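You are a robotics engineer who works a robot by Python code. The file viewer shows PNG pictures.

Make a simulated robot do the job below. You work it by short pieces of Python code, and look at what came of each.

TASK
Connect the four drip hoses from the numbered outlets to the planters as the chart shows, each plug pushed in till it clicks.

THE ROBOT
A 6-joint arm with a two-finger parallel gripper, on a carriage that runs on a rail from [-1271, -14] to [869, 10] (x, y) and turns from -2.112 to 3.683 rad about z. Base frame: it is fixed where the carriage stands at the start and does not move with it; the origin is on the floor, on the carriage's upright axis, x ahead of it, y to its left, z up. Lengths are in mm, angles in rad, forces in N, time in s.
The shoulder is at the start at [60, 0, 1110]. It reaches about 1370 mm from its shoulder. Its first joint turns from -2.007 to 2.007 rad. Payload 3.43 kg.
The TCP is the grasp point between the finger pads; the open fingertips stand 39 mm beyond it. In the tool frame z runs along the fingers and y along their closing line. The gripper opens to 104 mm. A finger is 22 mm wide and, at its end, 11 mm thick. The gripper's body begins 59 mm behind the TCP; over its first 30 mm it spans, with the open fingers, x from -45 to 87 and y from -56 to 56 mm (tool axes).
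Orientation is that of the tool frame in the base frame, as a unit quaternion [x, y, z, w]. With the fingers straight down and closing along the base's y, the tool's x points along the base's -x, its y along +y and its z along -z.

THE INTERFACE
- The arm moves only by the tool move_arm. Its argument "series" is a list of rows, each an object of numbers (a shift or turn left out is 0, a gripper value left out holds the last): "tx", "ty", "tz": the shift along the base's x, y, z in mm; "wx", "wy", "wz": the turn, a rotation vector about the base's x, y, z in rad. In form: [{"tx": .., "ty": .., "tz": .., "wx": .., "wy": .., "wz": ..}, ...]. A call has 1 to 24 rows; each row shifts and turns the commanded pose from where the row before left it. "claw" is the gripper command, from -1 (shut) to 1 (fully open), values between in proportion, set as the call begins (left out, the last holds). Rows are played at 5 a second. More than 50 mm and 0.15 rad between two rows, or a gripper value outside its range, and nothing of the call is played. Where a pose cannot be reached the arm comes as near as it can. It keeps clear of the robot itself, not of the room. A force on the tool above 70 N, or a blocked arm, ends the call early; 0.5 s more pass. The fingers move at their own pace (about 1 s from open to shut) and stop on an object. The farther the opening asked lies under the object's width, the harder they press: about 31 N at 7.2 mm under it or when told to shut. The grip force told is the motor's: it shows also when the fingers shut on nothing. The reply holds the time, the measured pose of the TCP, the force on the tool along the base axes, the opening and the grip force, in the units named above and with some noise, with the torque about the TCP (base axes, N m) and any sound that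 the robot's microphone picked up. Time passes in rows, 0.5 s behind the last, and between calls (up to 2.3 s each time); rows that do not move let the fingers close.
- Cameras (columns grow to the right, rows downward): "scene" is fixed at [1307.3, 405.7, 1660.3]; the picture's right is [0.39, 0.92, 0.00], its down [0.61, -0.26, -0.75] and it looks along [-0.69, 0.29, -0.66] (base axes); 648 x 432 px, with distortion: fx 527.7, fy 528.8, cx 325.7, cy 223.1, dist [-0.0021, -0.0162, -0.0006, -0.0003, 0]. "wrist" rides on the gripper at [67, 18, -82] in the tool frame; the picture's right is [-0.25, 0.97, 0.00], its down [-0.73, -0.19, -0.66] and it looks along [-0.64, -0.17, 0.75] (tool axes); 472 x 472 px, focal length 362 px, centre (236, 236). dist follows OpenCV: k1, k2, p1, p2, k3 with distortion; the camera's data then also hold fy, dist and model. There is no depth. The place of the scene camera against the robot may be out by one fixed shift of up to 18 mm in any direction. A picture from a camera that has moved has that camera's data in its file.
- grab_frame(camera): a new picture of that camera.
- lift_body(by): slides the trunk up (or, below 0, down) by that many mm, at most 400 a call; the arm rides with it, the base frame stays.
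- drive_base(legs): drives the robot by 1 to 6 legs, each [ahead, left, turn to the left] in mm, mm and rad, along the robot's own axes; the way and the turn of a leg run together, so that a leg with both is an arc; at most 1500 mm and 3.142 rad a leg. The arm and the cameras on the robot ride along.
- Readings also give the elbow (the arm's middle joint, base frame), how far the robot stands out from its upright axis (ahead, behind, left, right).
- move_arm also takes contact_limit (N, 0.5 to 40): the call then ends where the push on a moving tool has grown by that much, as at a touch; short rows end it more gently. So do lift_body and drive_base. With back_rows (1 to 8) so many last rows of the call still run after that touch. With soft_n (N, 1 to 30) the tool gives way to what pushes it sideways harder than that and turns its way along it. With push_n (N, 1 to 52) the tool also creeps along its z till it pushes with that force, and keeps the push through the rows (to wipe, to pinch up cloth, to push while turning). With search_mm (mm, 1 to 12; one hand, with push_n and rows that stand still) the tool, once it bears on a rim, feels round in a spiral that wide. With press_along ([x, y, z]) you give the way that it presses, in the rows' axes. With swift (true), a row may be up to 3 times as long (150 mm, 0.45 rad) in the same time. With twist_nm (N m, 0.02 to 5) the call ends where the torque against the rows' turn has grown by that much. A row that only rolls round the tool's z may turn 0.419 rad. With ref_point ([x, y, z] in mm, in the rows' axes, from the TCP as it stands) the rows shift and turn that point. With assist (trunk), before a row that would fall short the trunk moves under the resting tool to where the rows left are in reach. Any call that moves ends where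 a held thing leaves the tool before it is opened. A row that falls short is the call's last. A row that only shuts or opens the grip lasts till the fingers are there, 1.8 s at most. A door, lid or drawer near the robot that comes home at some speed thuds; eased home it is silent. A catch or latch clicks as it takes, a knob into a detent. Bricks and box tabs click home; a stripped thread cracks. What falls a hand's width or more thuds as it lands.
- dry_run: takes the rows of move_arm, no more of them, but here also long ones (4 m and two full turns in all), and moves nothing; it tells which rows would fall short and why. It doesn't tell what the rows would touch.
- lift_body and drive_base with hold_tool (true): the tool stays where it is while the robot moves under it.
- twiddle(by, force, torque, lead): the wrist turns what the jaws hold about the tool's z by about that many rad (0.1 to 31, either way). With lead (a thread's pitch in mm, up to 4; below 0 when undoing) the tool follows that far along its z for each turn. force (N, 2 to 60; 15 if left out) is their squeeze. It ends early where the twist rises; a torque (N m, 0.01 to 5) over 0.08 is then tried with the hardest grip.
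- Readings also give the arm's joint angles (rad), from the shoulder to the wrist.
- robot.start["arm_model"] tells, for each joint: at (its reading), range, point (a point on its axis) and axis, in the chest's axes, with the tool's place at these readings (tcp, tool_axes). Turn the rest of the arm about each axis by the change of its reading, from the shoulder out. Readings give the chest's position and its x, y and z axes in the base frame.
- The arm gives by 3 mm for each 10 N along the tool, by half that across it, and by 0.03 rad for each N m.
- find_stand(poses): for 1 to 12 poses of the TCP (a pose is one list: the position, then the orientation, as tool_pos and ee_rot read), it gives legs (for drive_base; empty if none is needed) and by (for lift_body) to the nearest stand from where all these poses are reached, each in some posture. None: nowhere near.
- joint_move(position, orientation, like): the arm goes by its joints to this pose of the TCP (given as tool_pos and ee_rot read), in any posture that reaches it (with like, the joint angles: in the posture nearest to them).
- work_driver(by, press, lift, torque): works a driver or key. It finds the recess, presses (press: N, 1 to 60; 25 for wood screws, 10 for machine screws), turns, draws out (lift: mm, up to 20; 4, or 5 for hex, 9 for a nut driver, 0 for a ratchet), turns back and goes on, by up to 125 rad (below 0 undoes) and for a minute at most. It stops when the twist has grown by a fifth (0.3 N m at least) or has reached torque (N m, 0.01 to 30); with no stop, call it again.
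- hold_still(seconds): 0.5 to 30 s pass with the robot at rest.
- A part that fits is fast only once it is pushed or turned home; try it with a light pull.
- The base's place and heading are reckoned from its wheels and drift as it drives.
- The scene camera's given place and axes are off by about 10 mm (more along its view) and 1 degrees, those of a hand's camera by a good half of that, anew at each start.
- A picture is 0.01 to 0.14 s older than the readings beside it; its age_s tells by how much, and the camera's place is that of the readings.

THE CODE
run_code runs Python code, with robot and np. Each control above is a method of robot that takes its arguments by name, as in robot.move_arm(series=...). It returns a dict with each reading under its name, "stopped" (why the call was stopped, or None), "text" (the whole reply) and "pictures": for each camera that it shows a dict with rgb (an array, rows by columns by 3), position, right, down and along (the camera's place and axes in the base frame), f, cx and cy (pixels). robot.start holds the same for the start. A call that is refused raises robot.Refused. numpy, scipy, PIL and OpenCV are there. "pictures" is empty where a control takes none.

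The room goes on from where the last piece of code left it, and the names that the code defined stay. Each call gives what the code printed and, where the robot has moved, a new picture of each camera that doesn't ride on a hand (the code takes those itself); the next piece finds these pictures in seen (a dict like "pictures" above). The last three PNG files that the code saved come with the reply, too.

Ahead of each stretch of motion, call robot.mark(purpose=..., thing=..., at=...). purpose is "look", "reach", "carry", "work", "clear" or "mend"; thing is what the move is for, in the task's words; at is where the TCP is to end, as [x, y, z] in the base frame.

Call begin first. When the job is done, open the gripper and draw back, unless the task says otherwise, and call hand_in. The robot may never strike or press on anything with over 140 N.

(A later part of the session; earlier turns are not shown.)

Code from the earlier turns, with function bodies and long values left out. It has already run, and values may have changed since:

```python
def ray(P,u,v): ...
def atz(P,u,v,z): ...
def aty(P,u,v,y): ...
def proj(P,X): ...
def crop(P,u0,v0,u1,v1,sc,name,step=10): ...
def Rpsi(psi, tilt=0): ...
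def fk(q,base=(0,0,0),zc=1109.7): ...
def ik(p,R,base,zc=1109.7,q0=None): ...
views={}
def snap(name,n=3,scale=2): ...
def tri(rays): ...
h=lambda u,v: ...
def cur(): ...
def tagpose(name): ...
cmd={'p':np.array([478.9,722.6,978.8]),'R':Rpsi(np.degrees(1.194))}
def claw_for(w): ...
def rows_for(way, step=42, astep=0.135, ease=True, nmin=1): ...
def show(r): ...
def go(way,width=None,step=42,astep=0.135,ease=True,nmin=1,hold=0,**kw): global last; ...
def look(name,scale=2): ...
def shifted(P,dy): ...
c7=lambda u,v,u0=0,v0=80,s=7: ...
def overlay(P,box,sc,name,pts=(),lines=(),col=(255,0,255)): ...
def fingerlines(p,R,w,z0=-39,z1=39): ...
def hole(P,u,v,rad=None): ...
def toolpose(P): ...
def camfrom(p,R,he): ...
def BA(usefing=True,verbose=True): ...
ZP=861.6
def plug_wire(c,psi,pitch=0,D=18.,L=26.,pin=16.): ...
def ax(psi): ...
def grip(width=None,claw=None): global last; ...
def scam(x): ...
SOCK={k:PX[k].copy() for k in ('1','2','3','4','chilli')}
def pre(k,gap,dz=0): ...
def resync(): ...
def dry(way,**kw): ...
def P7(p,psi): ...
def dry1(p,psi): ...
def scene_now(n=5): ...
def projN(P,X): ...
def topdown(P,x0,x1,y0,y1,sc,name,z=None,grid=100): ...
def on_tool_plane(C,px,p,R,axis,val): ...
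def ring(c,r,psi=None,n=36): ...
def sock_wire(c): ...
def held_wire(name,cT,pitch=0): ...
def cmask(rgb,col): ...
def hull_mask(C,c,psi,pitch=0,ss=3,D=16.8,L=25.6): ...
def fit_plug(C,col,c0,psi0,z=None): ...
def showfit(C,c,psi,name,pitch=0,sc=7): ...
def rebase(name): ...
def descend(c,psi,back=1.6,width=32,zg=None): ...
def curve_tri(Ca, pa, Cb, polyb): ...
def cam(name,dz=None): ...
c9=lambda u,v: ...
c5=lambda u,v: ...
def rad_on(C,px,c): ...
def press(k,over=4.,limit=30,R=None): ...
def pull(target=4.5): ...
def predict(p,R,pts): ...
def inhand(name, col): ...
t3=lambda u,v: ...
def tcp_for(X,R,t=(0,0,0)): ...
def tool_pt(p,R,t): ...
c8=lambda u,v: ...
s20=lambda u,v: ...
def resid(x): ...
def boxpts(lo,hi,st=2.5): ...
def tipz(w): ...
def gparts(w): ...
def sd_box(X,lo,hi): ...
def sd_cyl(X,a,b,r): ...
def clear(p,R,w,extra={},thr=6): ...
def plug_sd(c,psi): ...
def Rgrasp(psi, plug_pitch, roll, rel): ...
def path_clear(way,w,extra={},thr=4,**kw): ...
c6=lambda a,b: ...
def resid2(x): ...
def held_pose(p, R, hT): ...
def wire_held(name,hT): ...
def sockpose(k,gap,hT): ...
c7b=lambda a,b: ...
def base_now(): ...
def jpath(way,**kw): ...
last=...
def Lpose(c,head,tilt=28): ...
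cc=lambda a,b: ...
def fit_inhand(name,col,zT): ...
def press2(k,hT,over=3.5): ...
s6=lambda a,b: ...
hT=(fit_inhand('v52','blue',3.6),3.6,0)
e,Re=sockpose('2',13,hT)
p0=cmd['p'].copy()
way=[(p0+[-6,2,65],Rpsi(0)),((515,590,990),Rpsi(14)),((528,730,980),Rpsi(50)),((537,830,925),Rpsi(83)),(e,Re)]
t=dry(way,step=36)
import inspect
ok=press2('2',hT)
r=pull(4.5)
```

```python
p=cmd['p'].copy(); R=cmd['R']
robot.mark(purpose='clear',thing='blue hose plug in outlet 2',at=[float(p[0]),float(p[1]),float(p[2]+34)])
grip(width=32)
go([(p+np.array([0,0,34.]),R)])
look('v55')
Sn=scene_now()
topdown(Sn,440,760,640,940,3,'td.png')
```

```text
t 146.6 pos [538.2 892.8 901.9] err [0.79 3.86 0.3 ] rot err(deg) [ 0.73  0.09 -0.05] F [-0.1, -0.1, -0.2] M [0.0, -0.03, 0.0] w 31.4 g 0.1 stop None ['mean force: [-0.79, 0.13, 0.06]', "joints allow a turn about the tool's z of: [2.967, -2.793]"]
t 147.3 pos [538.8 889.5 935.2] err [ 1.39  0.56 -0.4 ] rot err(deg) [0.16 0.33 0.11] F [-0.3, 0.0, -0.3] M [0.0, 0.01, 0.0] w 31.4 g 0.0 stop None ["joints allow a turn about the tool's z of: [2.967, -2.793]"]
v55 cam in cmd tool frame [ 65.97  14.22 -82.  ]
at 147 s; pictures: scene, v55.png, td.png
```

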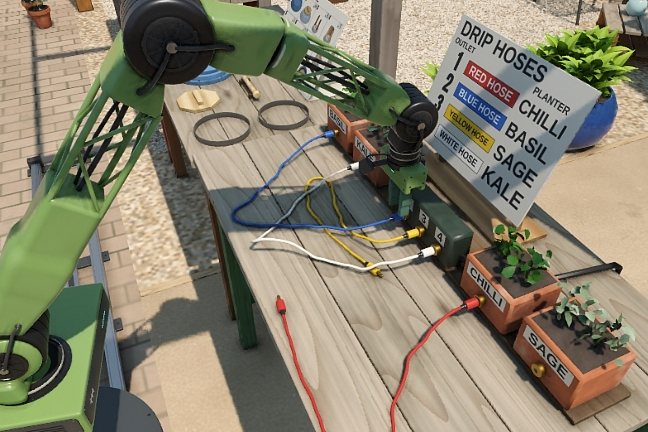

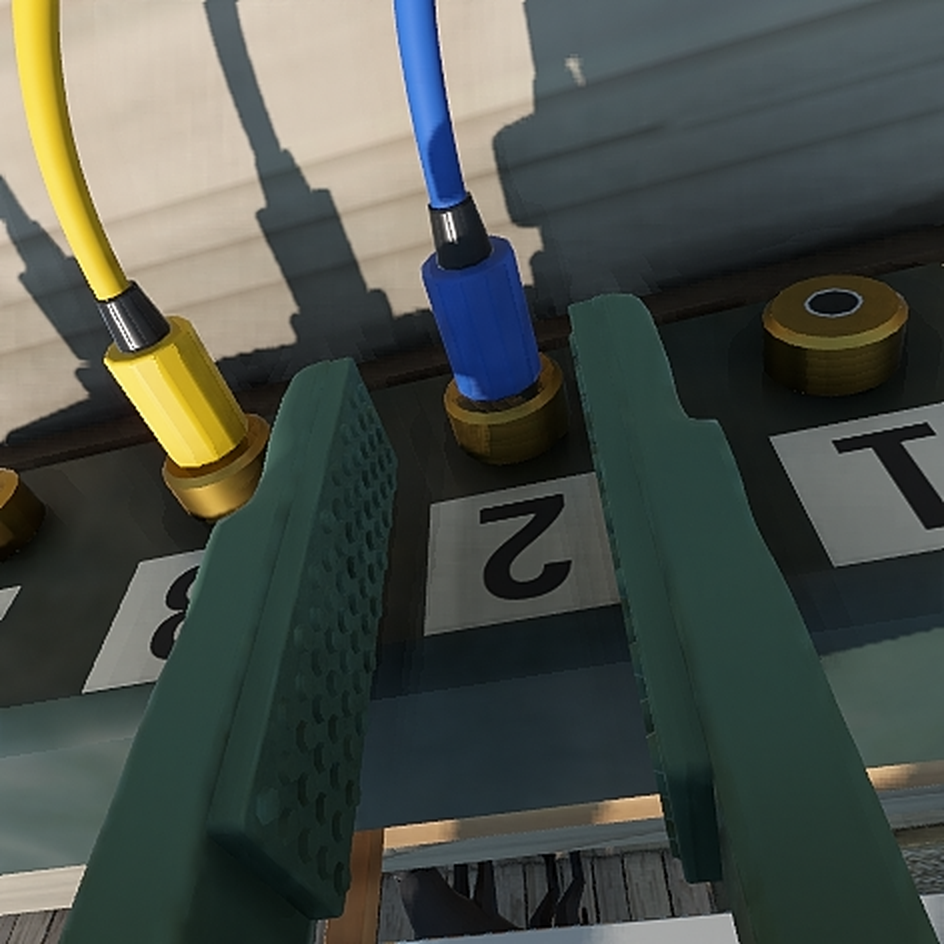

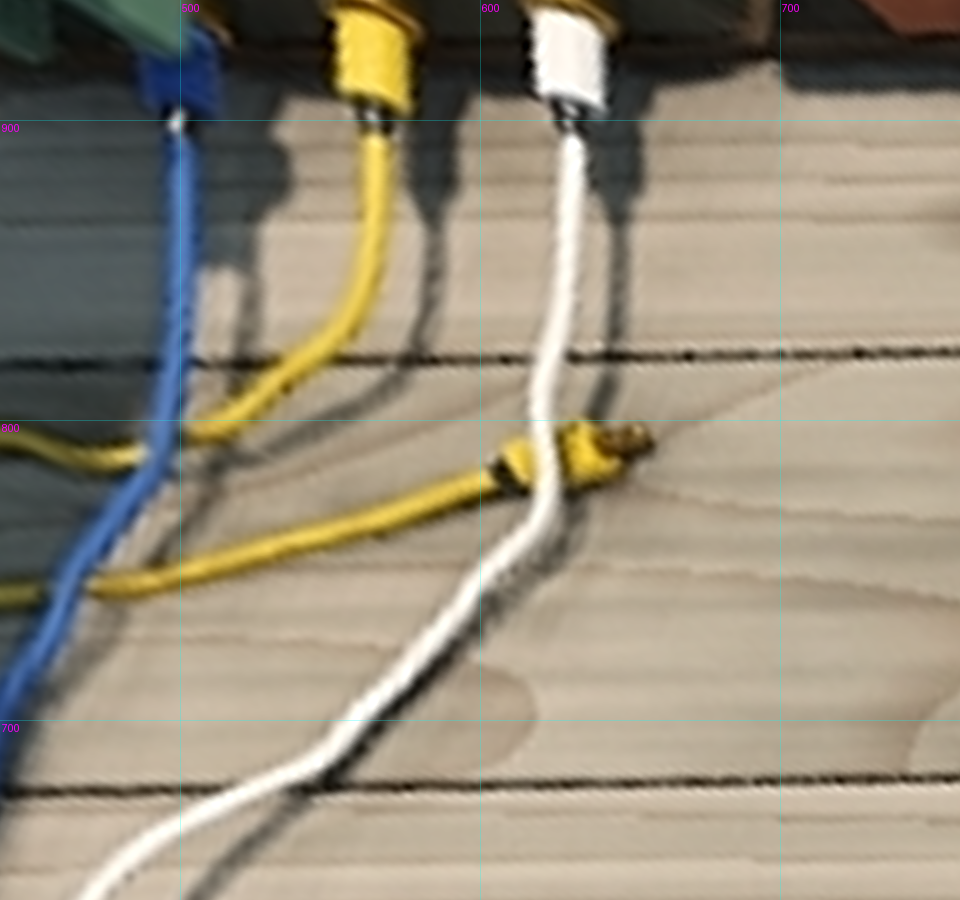

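```python
import inspect
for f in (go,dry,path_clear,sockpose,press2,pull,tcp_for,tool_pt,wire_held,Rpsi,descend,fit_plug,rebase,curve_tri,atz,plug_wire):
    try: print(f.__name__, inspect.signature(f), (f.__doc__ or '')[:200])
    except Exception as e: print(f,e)
c=np.array([626.,788.,ZP]); psi=14.; TL=13.
Rg=Rpsi(psi,TL); print(Rg.as_matrix().round(2))
hov=c-24*ax(psi); hov[2]=915
hT2=(-3.,7.,TL)
SOCK['sage']=np.array([980.5,911.5,898.0])
ps,Rs=sockpose('sage',13,hT2); print(ps,Rs.as_matrix().round(2))
g=c-4*ax(psi); g[2]=868.3
way=[(hov,Rg),(g,Rg),(g+np.array([-20,-5,70]),Rg),(np.array([900,840,945.]),Rs),(ps,Rs),sockpose('sage',-19,hT2)]
print(dry(way))
```

```text
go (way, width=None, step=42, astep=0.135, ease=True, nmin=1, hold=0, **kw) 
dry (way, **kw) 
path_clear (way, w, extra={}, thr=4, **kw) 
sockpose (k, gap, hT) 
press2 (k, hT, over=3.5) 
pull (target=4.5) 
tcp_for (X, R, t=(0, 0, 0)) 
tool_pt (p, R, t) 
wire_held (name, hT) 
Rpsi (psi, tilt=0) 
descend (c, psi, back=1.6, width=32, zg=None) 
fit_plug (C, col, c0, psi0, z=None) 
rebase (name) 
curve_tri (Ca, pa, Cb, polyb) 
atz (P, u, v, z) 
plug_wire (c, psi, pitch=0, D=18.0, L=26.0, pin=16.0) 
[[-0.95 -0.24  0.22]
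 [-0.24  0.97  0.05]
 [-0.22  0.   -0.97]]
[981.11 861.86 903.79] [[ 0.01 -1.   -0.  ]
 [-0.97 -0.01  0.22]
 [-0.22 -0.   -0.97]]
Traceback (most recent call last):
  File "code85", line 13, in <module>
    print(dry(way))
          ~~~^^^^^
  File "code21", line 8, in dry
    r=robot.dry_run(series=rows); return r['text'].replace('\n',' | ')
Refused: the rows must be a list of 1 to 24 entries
at 147 s; pictures: none, as the robot has not moved
```

```python
def dry2(way):
    p,R=cmd['p'].copy(),cmd['R']; rows=[]
    for q,Q in way:
        d=q-p; w=(Q*R.inv()).as_rotvec()
        rows.append(dict(tx=float(d[0]),ty=float(d[1]),tz=float(d[2]),wx=float(w[0]),wy=float(w[1]),wz=float(w[2]))); p,R=q,Q
    return robot.dry_run(series=rows)['text'].replace('\n',' | ')
print(dry2(way))
way2=[(hov,Rg),(g,Rg),(g+np.array([-20,-5,70]),Rg),(np.array([880,830,945.]),Rpsi(60,TL)),(ps+np.array([0,-10,15]),Rs),(ps,Rs),sockpose('sage',-19,hT2)]
print(dry2(way2))
S=seen['scene']
crop(S,(440,200,648,432),5,'c.png')
```

```text
would fall short: row 4, 5, 6 (row 4: the arm would meet the robot's body; short by 89.0 mm and 0.401 rad; the last pose is in reach with the trunk moved by 150.0 mm; with assist the robot looks for a place from which the rows are in reach)
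would fall short: row 4, 5, 6, 7 (row 4: the arm would meet the robot's body; short by 56.0 mm and 0.157 rad; the last pose is in reach with the trunk moved by 150.0 mm; with assist the robot looks for a place from which the rows are in reach)
Traceback (most recent call last):
  File "code86", line 11, in <module>
    crop(S,(440,200,648,432),5,'c.png')
    ~~~~^^^^^^^^^^^^^^^^^^^^^^^^^^^^^^^
TypeError: crop() missing 3 required positional arguments: 'v1', 'sc', and 'name'
at 147 s; pictures: scene
```

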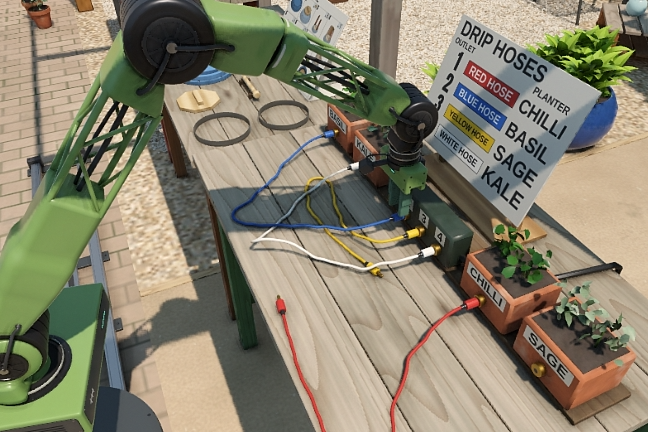

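```python
def P7(p,R): return [float(v) for v in p]+[float(v) for v in R.as_quat()]
r1=np.array([648.,575.,866.]); Rr=Rpsi(175,0)
o1,Ro=sockpose('1',13,(0,3.6,0))
poses=[P7(g,Rg),P7(np.array([880,830,945.]),Rpsi(60,TL)),P7(ps,Rs),P7(*sockpose('sage',-19,hT2))]
print(robot.find_stand(poses=poses)['text'])
print(robot.find_stand(poses=poses+[P7(r1,Rr),P7(o1,Ro)])['text'])
for x in (800,840,880,920,960,981):
    print(x,dry2([(np.array([x,862,904.]),Rs)]))
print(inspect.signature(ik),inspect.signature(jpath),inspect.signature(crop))
```

```text
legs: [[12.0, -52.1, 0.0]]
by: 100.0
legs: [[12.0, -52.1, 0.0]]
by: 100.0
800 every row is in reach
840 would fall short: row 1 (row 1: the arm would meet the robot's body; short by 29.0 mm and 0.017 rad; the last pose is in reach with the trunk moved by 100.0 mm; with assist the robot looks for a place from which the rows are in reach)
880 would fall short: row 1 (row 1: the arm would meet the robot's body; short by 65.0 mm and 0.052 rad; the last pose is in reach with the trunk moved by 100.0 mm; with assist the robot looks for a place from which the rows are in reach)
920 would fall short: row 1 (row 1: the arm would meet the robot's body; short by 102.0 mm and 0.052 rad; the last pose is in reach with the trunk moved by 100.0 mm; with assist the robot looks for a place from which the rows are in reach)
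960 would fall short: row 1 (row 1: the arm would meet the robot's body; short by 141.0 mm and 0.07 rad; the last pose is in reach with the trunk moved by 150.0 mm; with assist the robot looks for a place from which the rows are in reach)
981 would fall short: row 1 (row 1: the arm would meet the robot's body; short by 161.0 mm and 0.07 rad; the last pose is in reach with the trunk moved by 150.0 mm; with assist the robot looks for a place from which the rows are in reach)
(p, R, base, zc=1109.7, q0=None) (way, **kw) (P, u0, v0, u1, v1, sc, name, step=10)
at 147 s; pictures: scene
```

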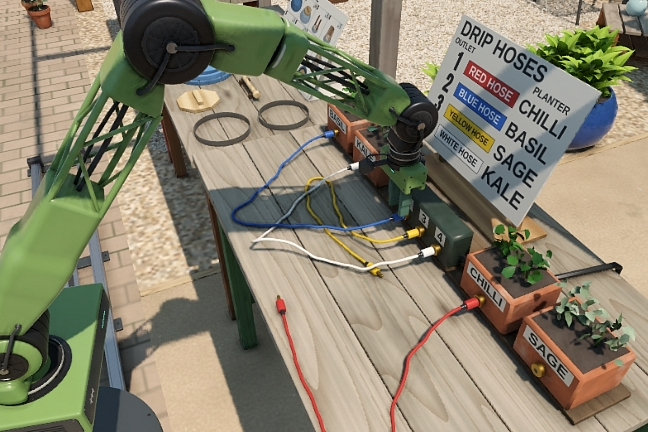

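```python
robot.mark(purpose='reach',thing='yellow hose plug (raise trunk for reach to sage planter)',at=[float(v) for v in hov])
p0=cmd['p'].copy()
r=robot.lift_body(by=190,hold_tool=True)
print(r['text'])
last=r
print(cmd)
```

```text
time_s: 150.7
tool_pos: [538.7, 889.4, 934.7]
ee_rot: [0.712, -0.702, -0.003, 0.001]
contact_force: [0.4, 0.6, 0.2]
moment: [-0.02, -0.02, 0.0]
width: 31.4
grip_force: 0.2
joint angles: [-0.136, 0.745, 0.0, 1.714, 0.009, 0.679, -0.094]
elbow: [513.7, 563.9, 1478.3]
trunk travel left (down, up): [-617.0, 373.0]
robot x, y, heading: [462.6, 1.2, 1.359]
stands out: [945.0, 567.0, 1947.0, 648.0]
chest position: [464.2, 4.8, 1001.4]
chest axes: [[0.2107, 0.9776, -0.0001], [-0.9776, 0.2107, 0.0], [0.0, 0.0001, 1.0]]
{'p': array([537.41, 888.94, 935.6 ]), 'R': Rotation.from_matrix(array([[ 0.01, -1.  ,  0.  ],
                            [-1.  , -0.01,  0.  ],
                            [-0.  ,  0.  , -1.  ]]))}
at 151 s; pictures: scene
```

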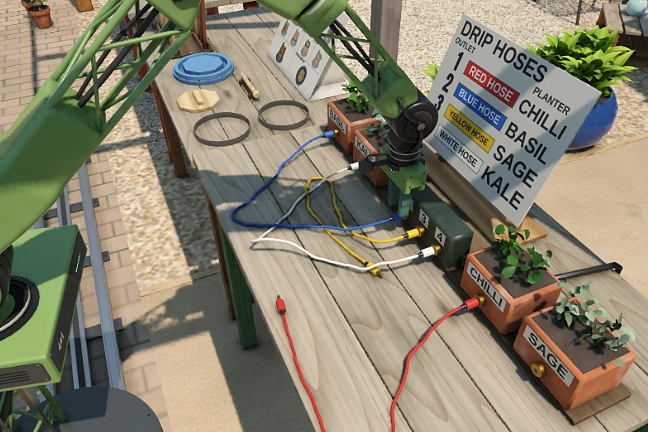

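```python
import dis
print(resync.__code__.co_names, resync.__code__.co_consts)
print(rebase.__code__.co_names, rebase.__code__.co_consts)
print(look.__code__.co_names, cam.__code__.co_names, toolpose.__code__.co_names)
look('v56')
print(toolpose(views['v55'])[0], toolpose(views['v56'])[0])
print(dry2(way2))
print(dry2(way2+[(np.array([960,850,960.]),Rs),(r1+[0,0,50],Rr),(r1,Rr),(r1+[0,0,110],Rr),(o1+[0,-20,60],Ro),(o1,Ro)]))
overlay(cam('v56'),(150,100,472,300),3,'b.png',lines=sock_wire(SOCK['1'])+sock_wire(SOCK['2'])+sock_wire(SOCK['3']))
```

```text
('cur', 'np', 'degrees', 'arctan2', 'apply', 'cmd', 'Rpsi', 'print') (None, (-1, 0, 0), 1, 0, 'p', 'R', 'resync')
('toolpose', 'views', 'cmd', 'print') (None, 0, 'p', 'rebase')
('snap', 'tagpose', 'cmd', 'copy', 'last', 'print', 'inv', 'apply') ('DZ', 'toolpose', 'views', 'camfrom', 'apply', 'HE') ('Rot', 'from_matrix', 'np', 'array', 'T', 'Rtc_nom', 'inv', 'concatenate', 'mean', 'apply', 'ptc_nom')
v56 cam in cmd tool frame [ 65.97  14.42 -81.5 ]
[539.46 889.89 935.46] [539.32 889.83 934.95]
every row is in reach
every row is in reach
at 151 s; pictures: scene, v56.png, b.png
```

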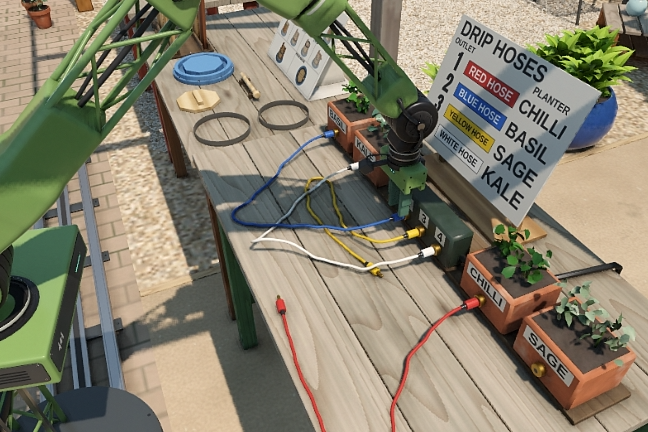

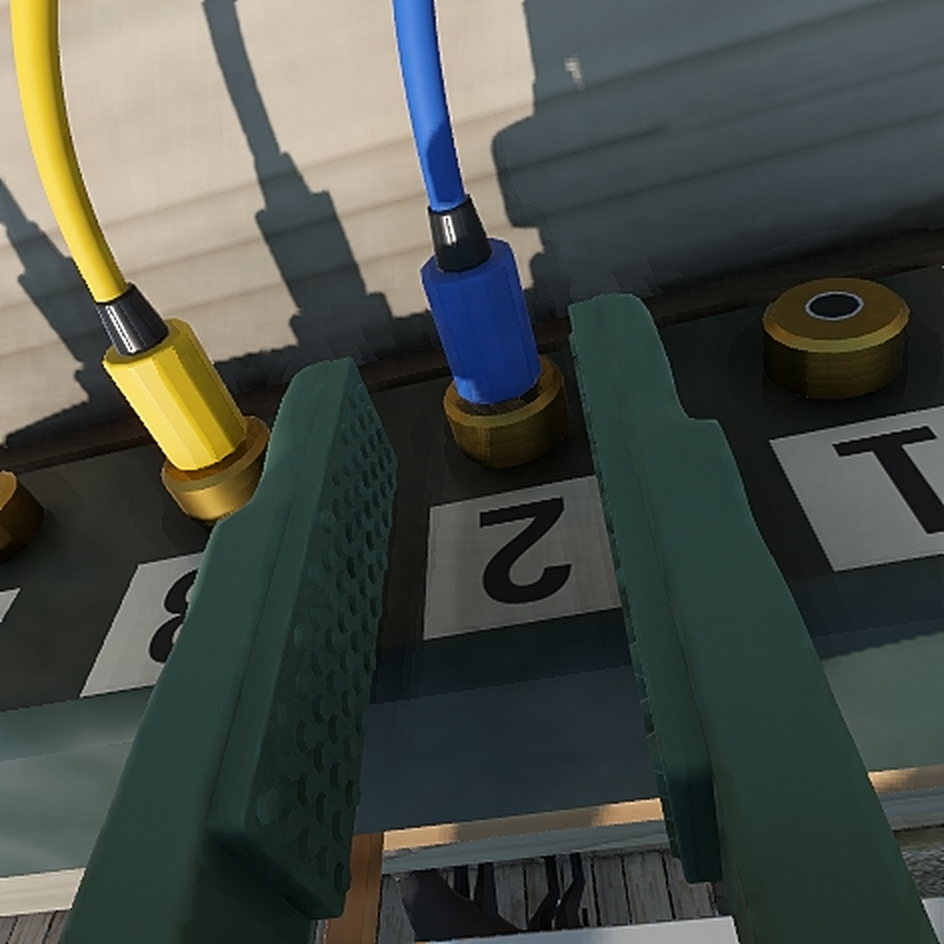

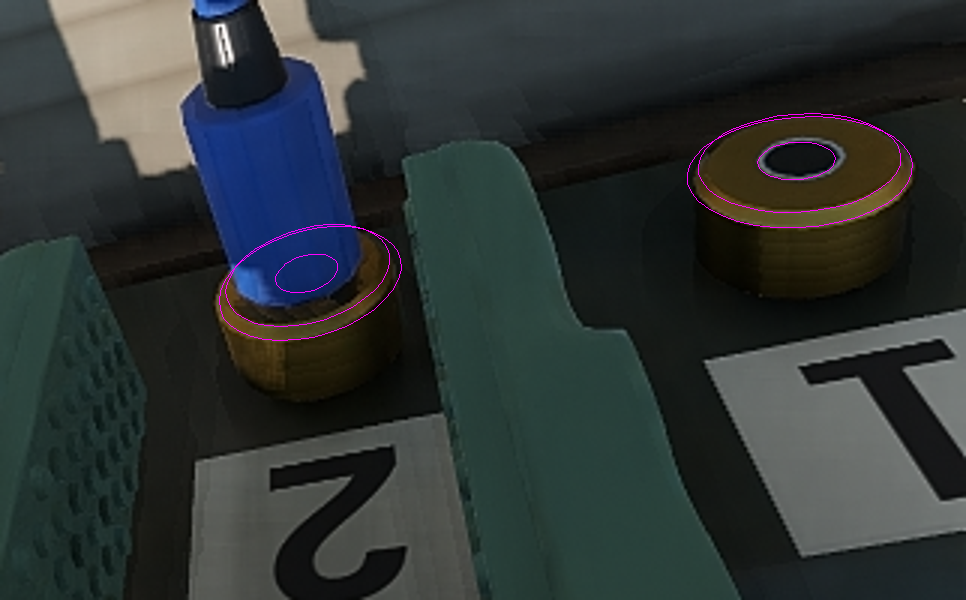

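```python
resync(); rebase('v56')
print(cmd['p'])
robot.mark(purpose='reach',thing='yellow hose plug',at=[float(v) for v in g])
hov=c-30*ax(psi); hov[2]=916
go([(np.array([556,845,938.]),Rpsi(66,4)),(hov,Rg)],width=28,hold=1)
look('v57')
```

```text
resync [538.7 889.4 934.7] 90.80993025817864
rebase [0.62 0.43 0.25]
[539.32 889.83 934.95]
t 153.6 pos [597.1 780.6 915.9] err [ 0.21 -0.14 -0.1 ] rot err(deg) [ 0.53 -0.13 -0.18] F [0.7, 0.1, -0.2] M [-0.01, 0.0, -0.02] w 27.4 g 0.0 stop None ["joints allow a turn about the tool's z of: [1.222, -4.712]"]
v57 cam in cmd tool frame [ 68.35  17.32 -81.46]
at 154 s; pictures: scene, v57.png
```

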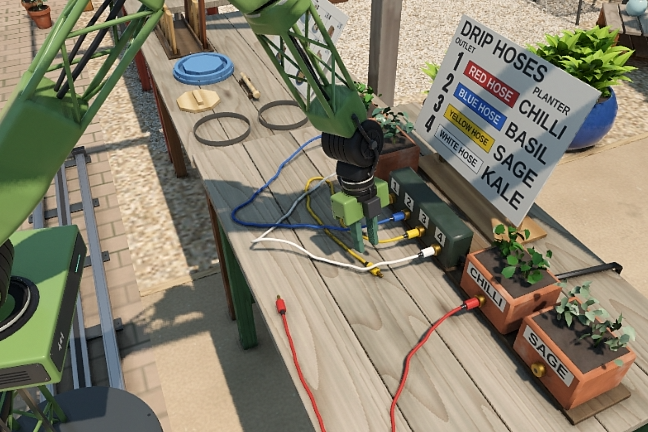

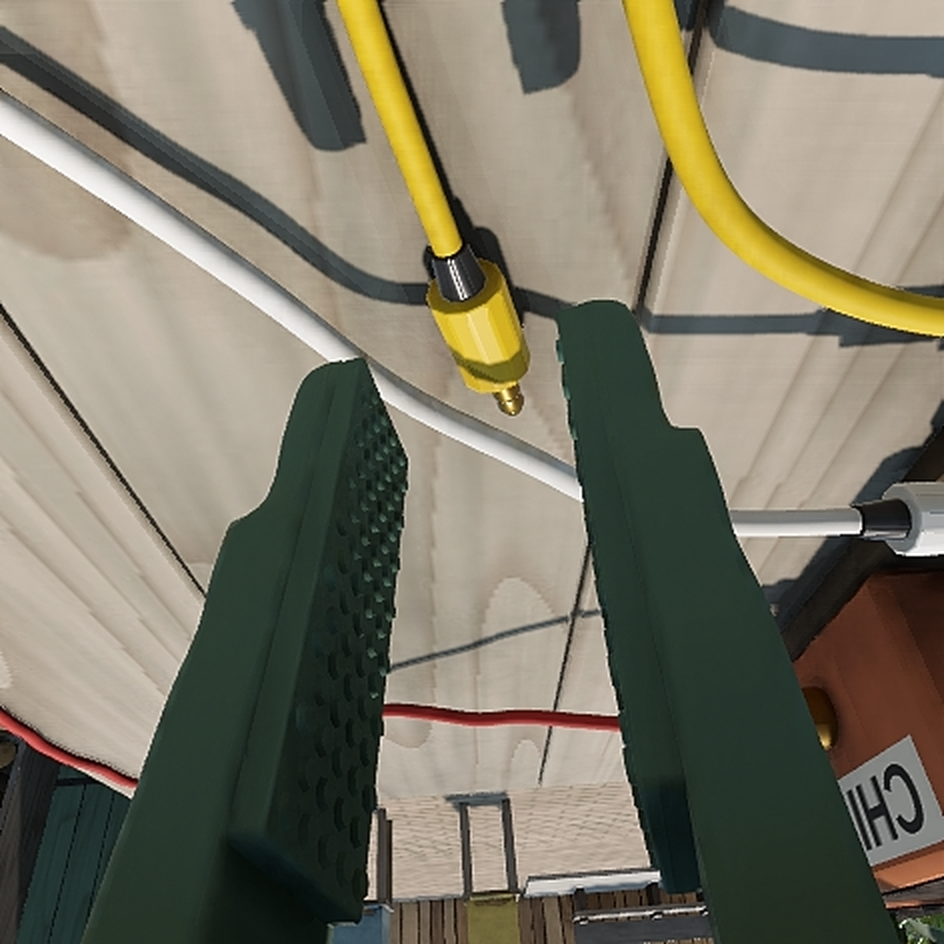

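```python
C=cam('v57')
try:
    f=fit_plug(C,'yellow',(626,788),14); print(f)
except Exception as e: print('err',e)
print(atz(C,*h(511,404),ZP), atz(C,*h(447,250),ZP), atz(C,*h(360,20),857))
overlay(C,(180,90,300,230),7,'b.png',lines=plug_wire(np.array([626,788,ZP]),14,D=17))
Sn=scene_now()
crop(seen['scene'],320,235,440,295,8,'c.png')
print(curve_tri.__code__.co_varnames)
```

```text
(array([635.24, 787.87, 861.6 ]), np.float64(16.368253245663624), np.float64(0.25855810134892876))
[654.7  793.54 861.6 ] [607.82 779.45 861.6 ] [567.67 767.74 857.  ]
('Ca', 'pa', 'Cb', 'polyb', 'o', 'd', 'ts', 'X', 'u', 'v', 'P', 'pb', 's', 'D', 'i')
at 154 s; pictures: b.png, c.png
```

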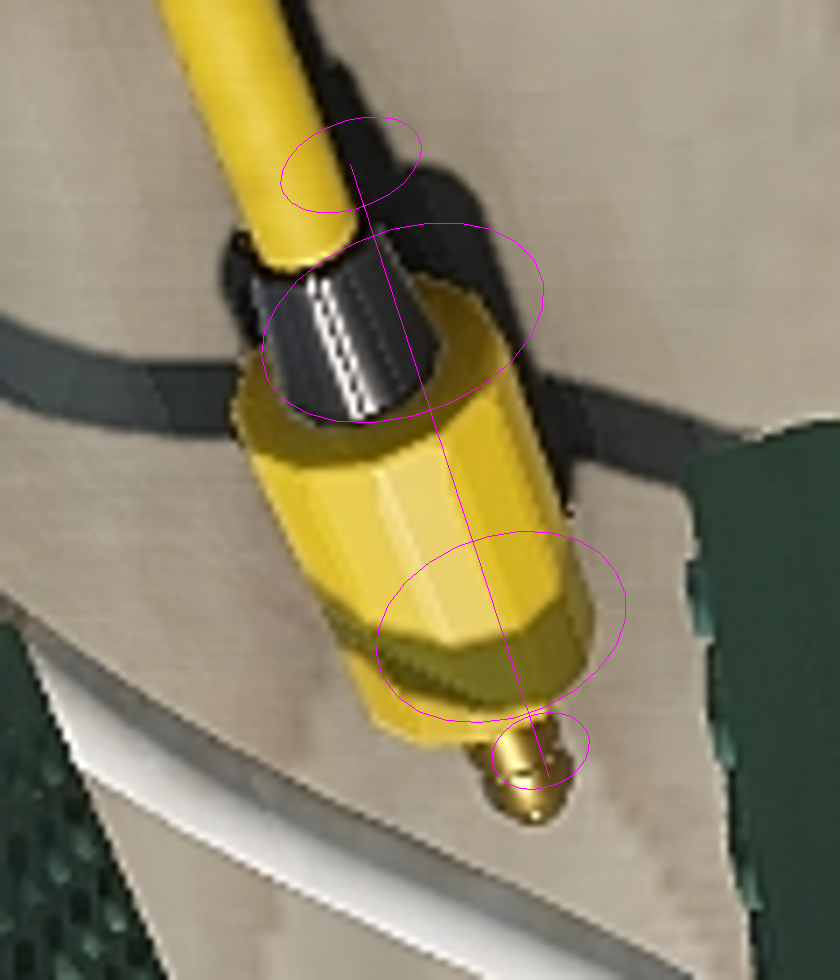

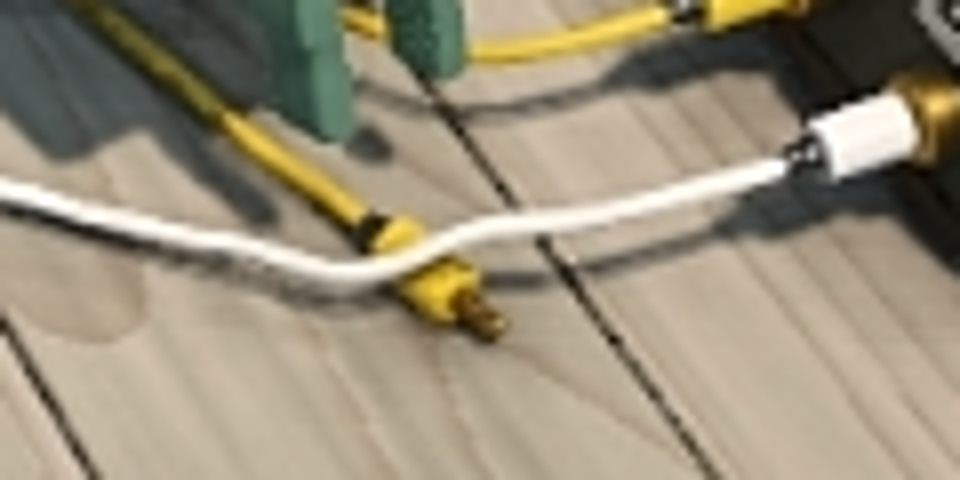

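```python
c=np.array([630.3,786.6,ZP]); psi=16.3
overlay(C,(180,90,300,230),7,'b.png',lines=plug_wire(c,psi,D=17))
pb=[(320+u/8-0.5,235+v/8-0.5) for u,v in [(0,192),(100,215),(170,238),(250,248),(300,268),(340,275),(380,268),(420,250),(470,228),(540,220),(620,208),(700,183),(780,163)]]
for uv in [(0,112),(100,180),(200,247),(280,312),(340,358),(400,397),(470,432),(530,462),(575,484),(740,523),(850,521)]:
    try:
        r=curve_tri(C,h(*uv),Sn,pb)
        X=np.array(r[0] if isinstance(r,tuple) else r)
        d=X-c; print(uv,np.round(X,1),'along %.1f lat %.1f'%(d@ax(psi),d@ax(psi+90)), r[1:] if isinstance(r,tuple) else '')
    except Exception as e: print(uv,'err',e)
overlay(Sn,(350,255,400,290),16,'c.png',lines=plug_wire(c,psi,D=17))
```

```text
(0, 112) [575.8 710.3 863.8] along -73.7 lat -58.0 (np.float64(0.06),)
(100, 180) [587.6 721.  864.6] along -59.4 lat -51.0 (np.float64(0.08),)
(200, 247) [601.1 733.9 865.9] along -42.9 lat -42.4 (np.float64(0.05),)
(280, 312) [614.4 745.8 869.4] along -26.7 lat -34.7 (np.float64(0.06),)
(340, 358) [626.8 755.7 870.5] along -12.0 lat -28.7 (np.float64(0.03),)
(400, 397) [635.6 767.5 874.5] along -0.3 lat -19.9 (np.float64(0.03),)
(470, 432) [640.  782.1 881.9] along 8.0 lat -7.0 (np.float64(0.05),)
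(530, 462) [644.6 794.8 887.6] along 16.0 lat 3.9 (np.float64(0.12),)
(575, 484) [649.9 804.8 890.5] along 23.9 lat 11.9 (np.float64(0.05),)
(740, 523) [660.4 843.  897. ] along 44.7 lat 45.7 (np.float64(0.08),)
(850, 521) [662.4 869.4 897.2] along 54.0 lat 70.5 (np.float64(0.11),)
at 154 s; pictures: b.png, c.png
```

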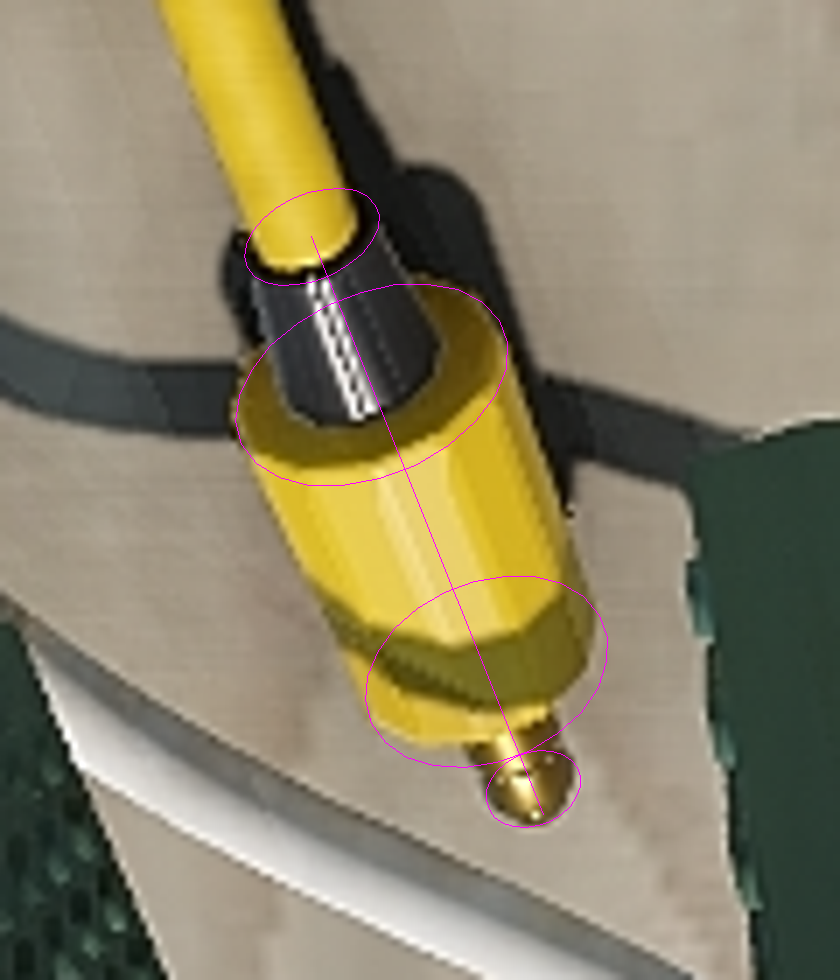

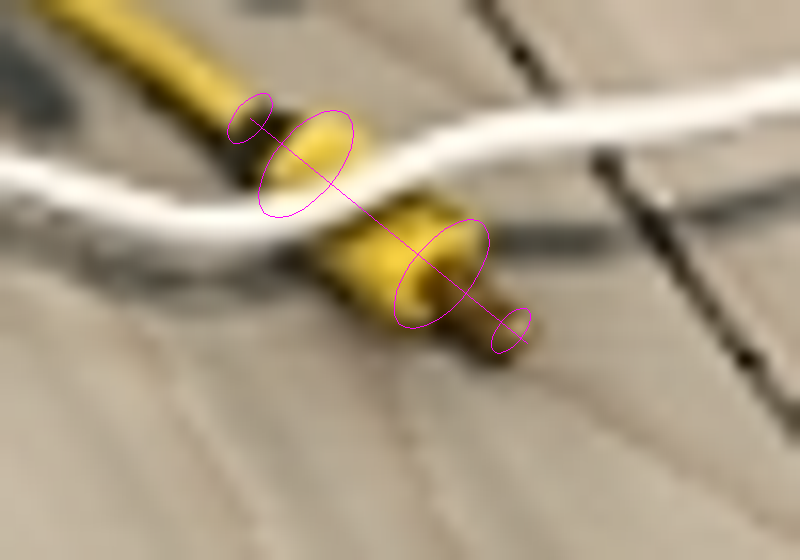

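```python
rebase('v57')
c=np.array([629.4,786.3,ZP]); psi=16.3; TL=12.
Rg=Rpsi(psi,TL)
def al(a,z): q=c+a*ax(psi); q[2]=z; return q
g=al(-4.4,867.0)
robot.mark(purpose='reach',thing='yellow hose plug',at=[float(v) for v in g])
go([(al(-28,882),Rg),(al(-24,871),Rg),(al(-13,868.3),Rg),(g,Rg)],width=24.5,step=14,hold=1)
look('v58')
C=cam('v58'); print(toolpose(views['v58'])[0])
overlay(C,(170,110,320,300),5,'b.png',lines=plug_wire(c,psi,D=17))
```

```text
rebase [-0.4  -0.17 -0.38]
t 155.3 pos [625.5 785.7 867.4] err [0.32 0.63 0.4 ] rot err(deg) [ 0.41 -0.24 -0.07] F [0.4, 0.9, -0.1] M [0.01, 0.0, 0.01] w 24.3 g 0.0 stop None ["joints allow a turn about the tool's z of: [1.222, -4.712]"]
v58 cam in cmd tool frame [ 66.74  17.9  -82.68]
[625.52 785.75 867.81]
at 155 s; pictures: scene, v58.png, b.png
```

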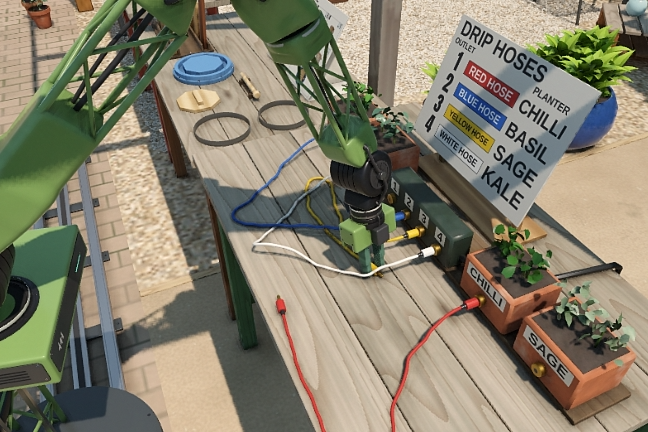

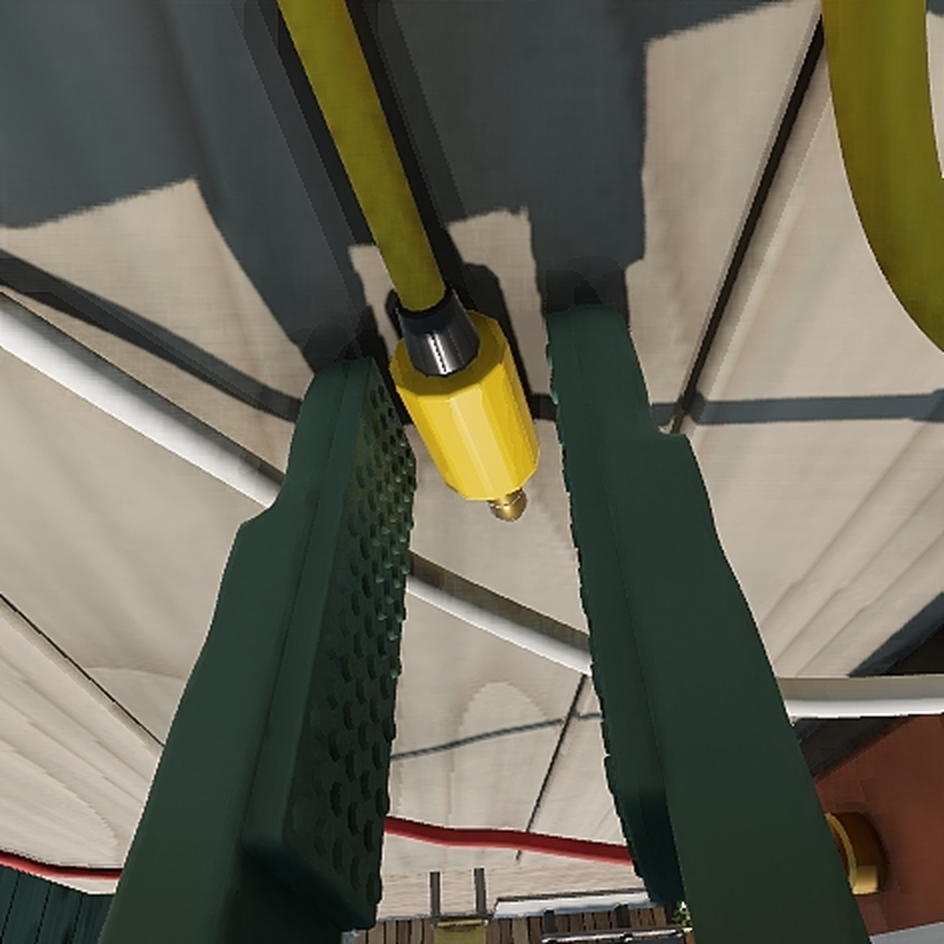

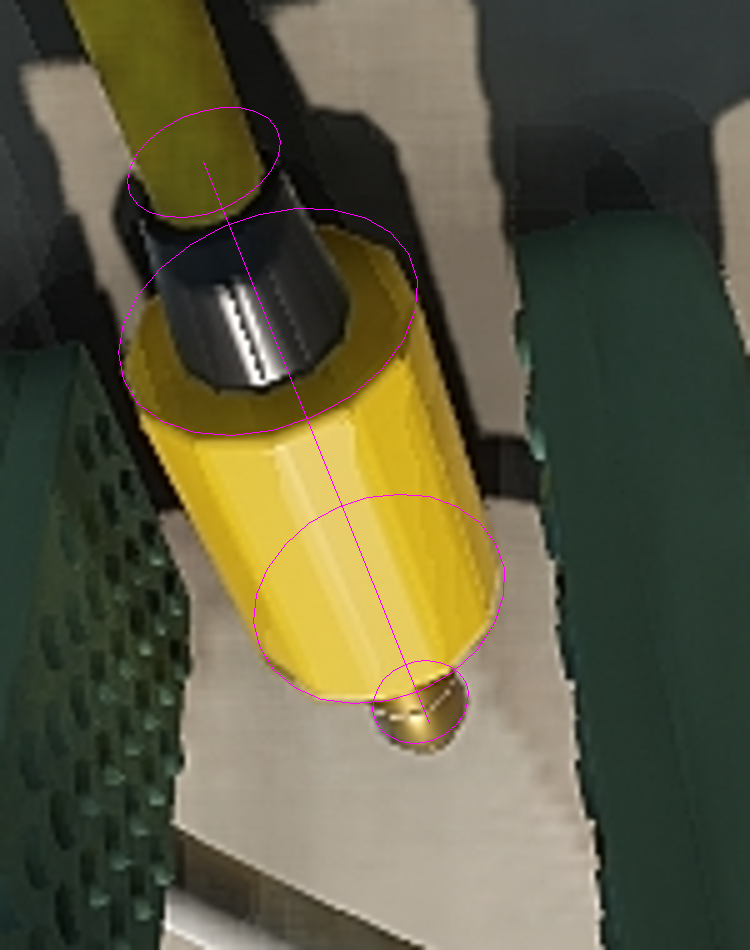

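```python
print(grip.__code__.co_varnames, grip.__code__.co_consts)
q=cmd['p']+np.array([0.1,-0.4,-1.1])
r=robot.move_arm(series=[dict(tx=0.1,ty=-0.4,tz=-1.1),dict(tx=0),dict(tx=0),dict(tx=0)],claw=-1)
cmd['p']=q; last=r
print(r['text'][:330])
look('v59')
p,R=toolpose(views['v59']); 
t=R.inv().apply(c-p); print(p,t)
hT=(t[0],t[2],TL)
overlay(cam('v59'),(170,110,320,300),5,'b.png',lines=wire_held('v59',hT))
```

```text
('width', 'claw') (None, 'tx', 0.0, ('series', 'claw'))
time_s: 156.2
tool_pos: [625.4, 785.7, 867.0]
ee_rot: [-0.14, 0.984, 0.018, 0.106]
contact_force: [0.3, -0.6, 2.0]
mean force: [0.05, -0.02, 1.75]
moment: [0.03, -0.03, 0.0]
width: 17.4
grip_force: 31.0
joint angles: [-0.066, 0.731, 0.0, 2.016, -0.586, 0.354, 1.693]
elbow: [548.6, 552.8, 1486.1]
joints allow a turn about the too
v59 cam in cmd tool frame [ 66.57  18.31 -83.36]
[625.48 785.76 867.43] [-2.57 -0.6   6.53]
at 156 s; pictures: scene, v59.png, b.png
```

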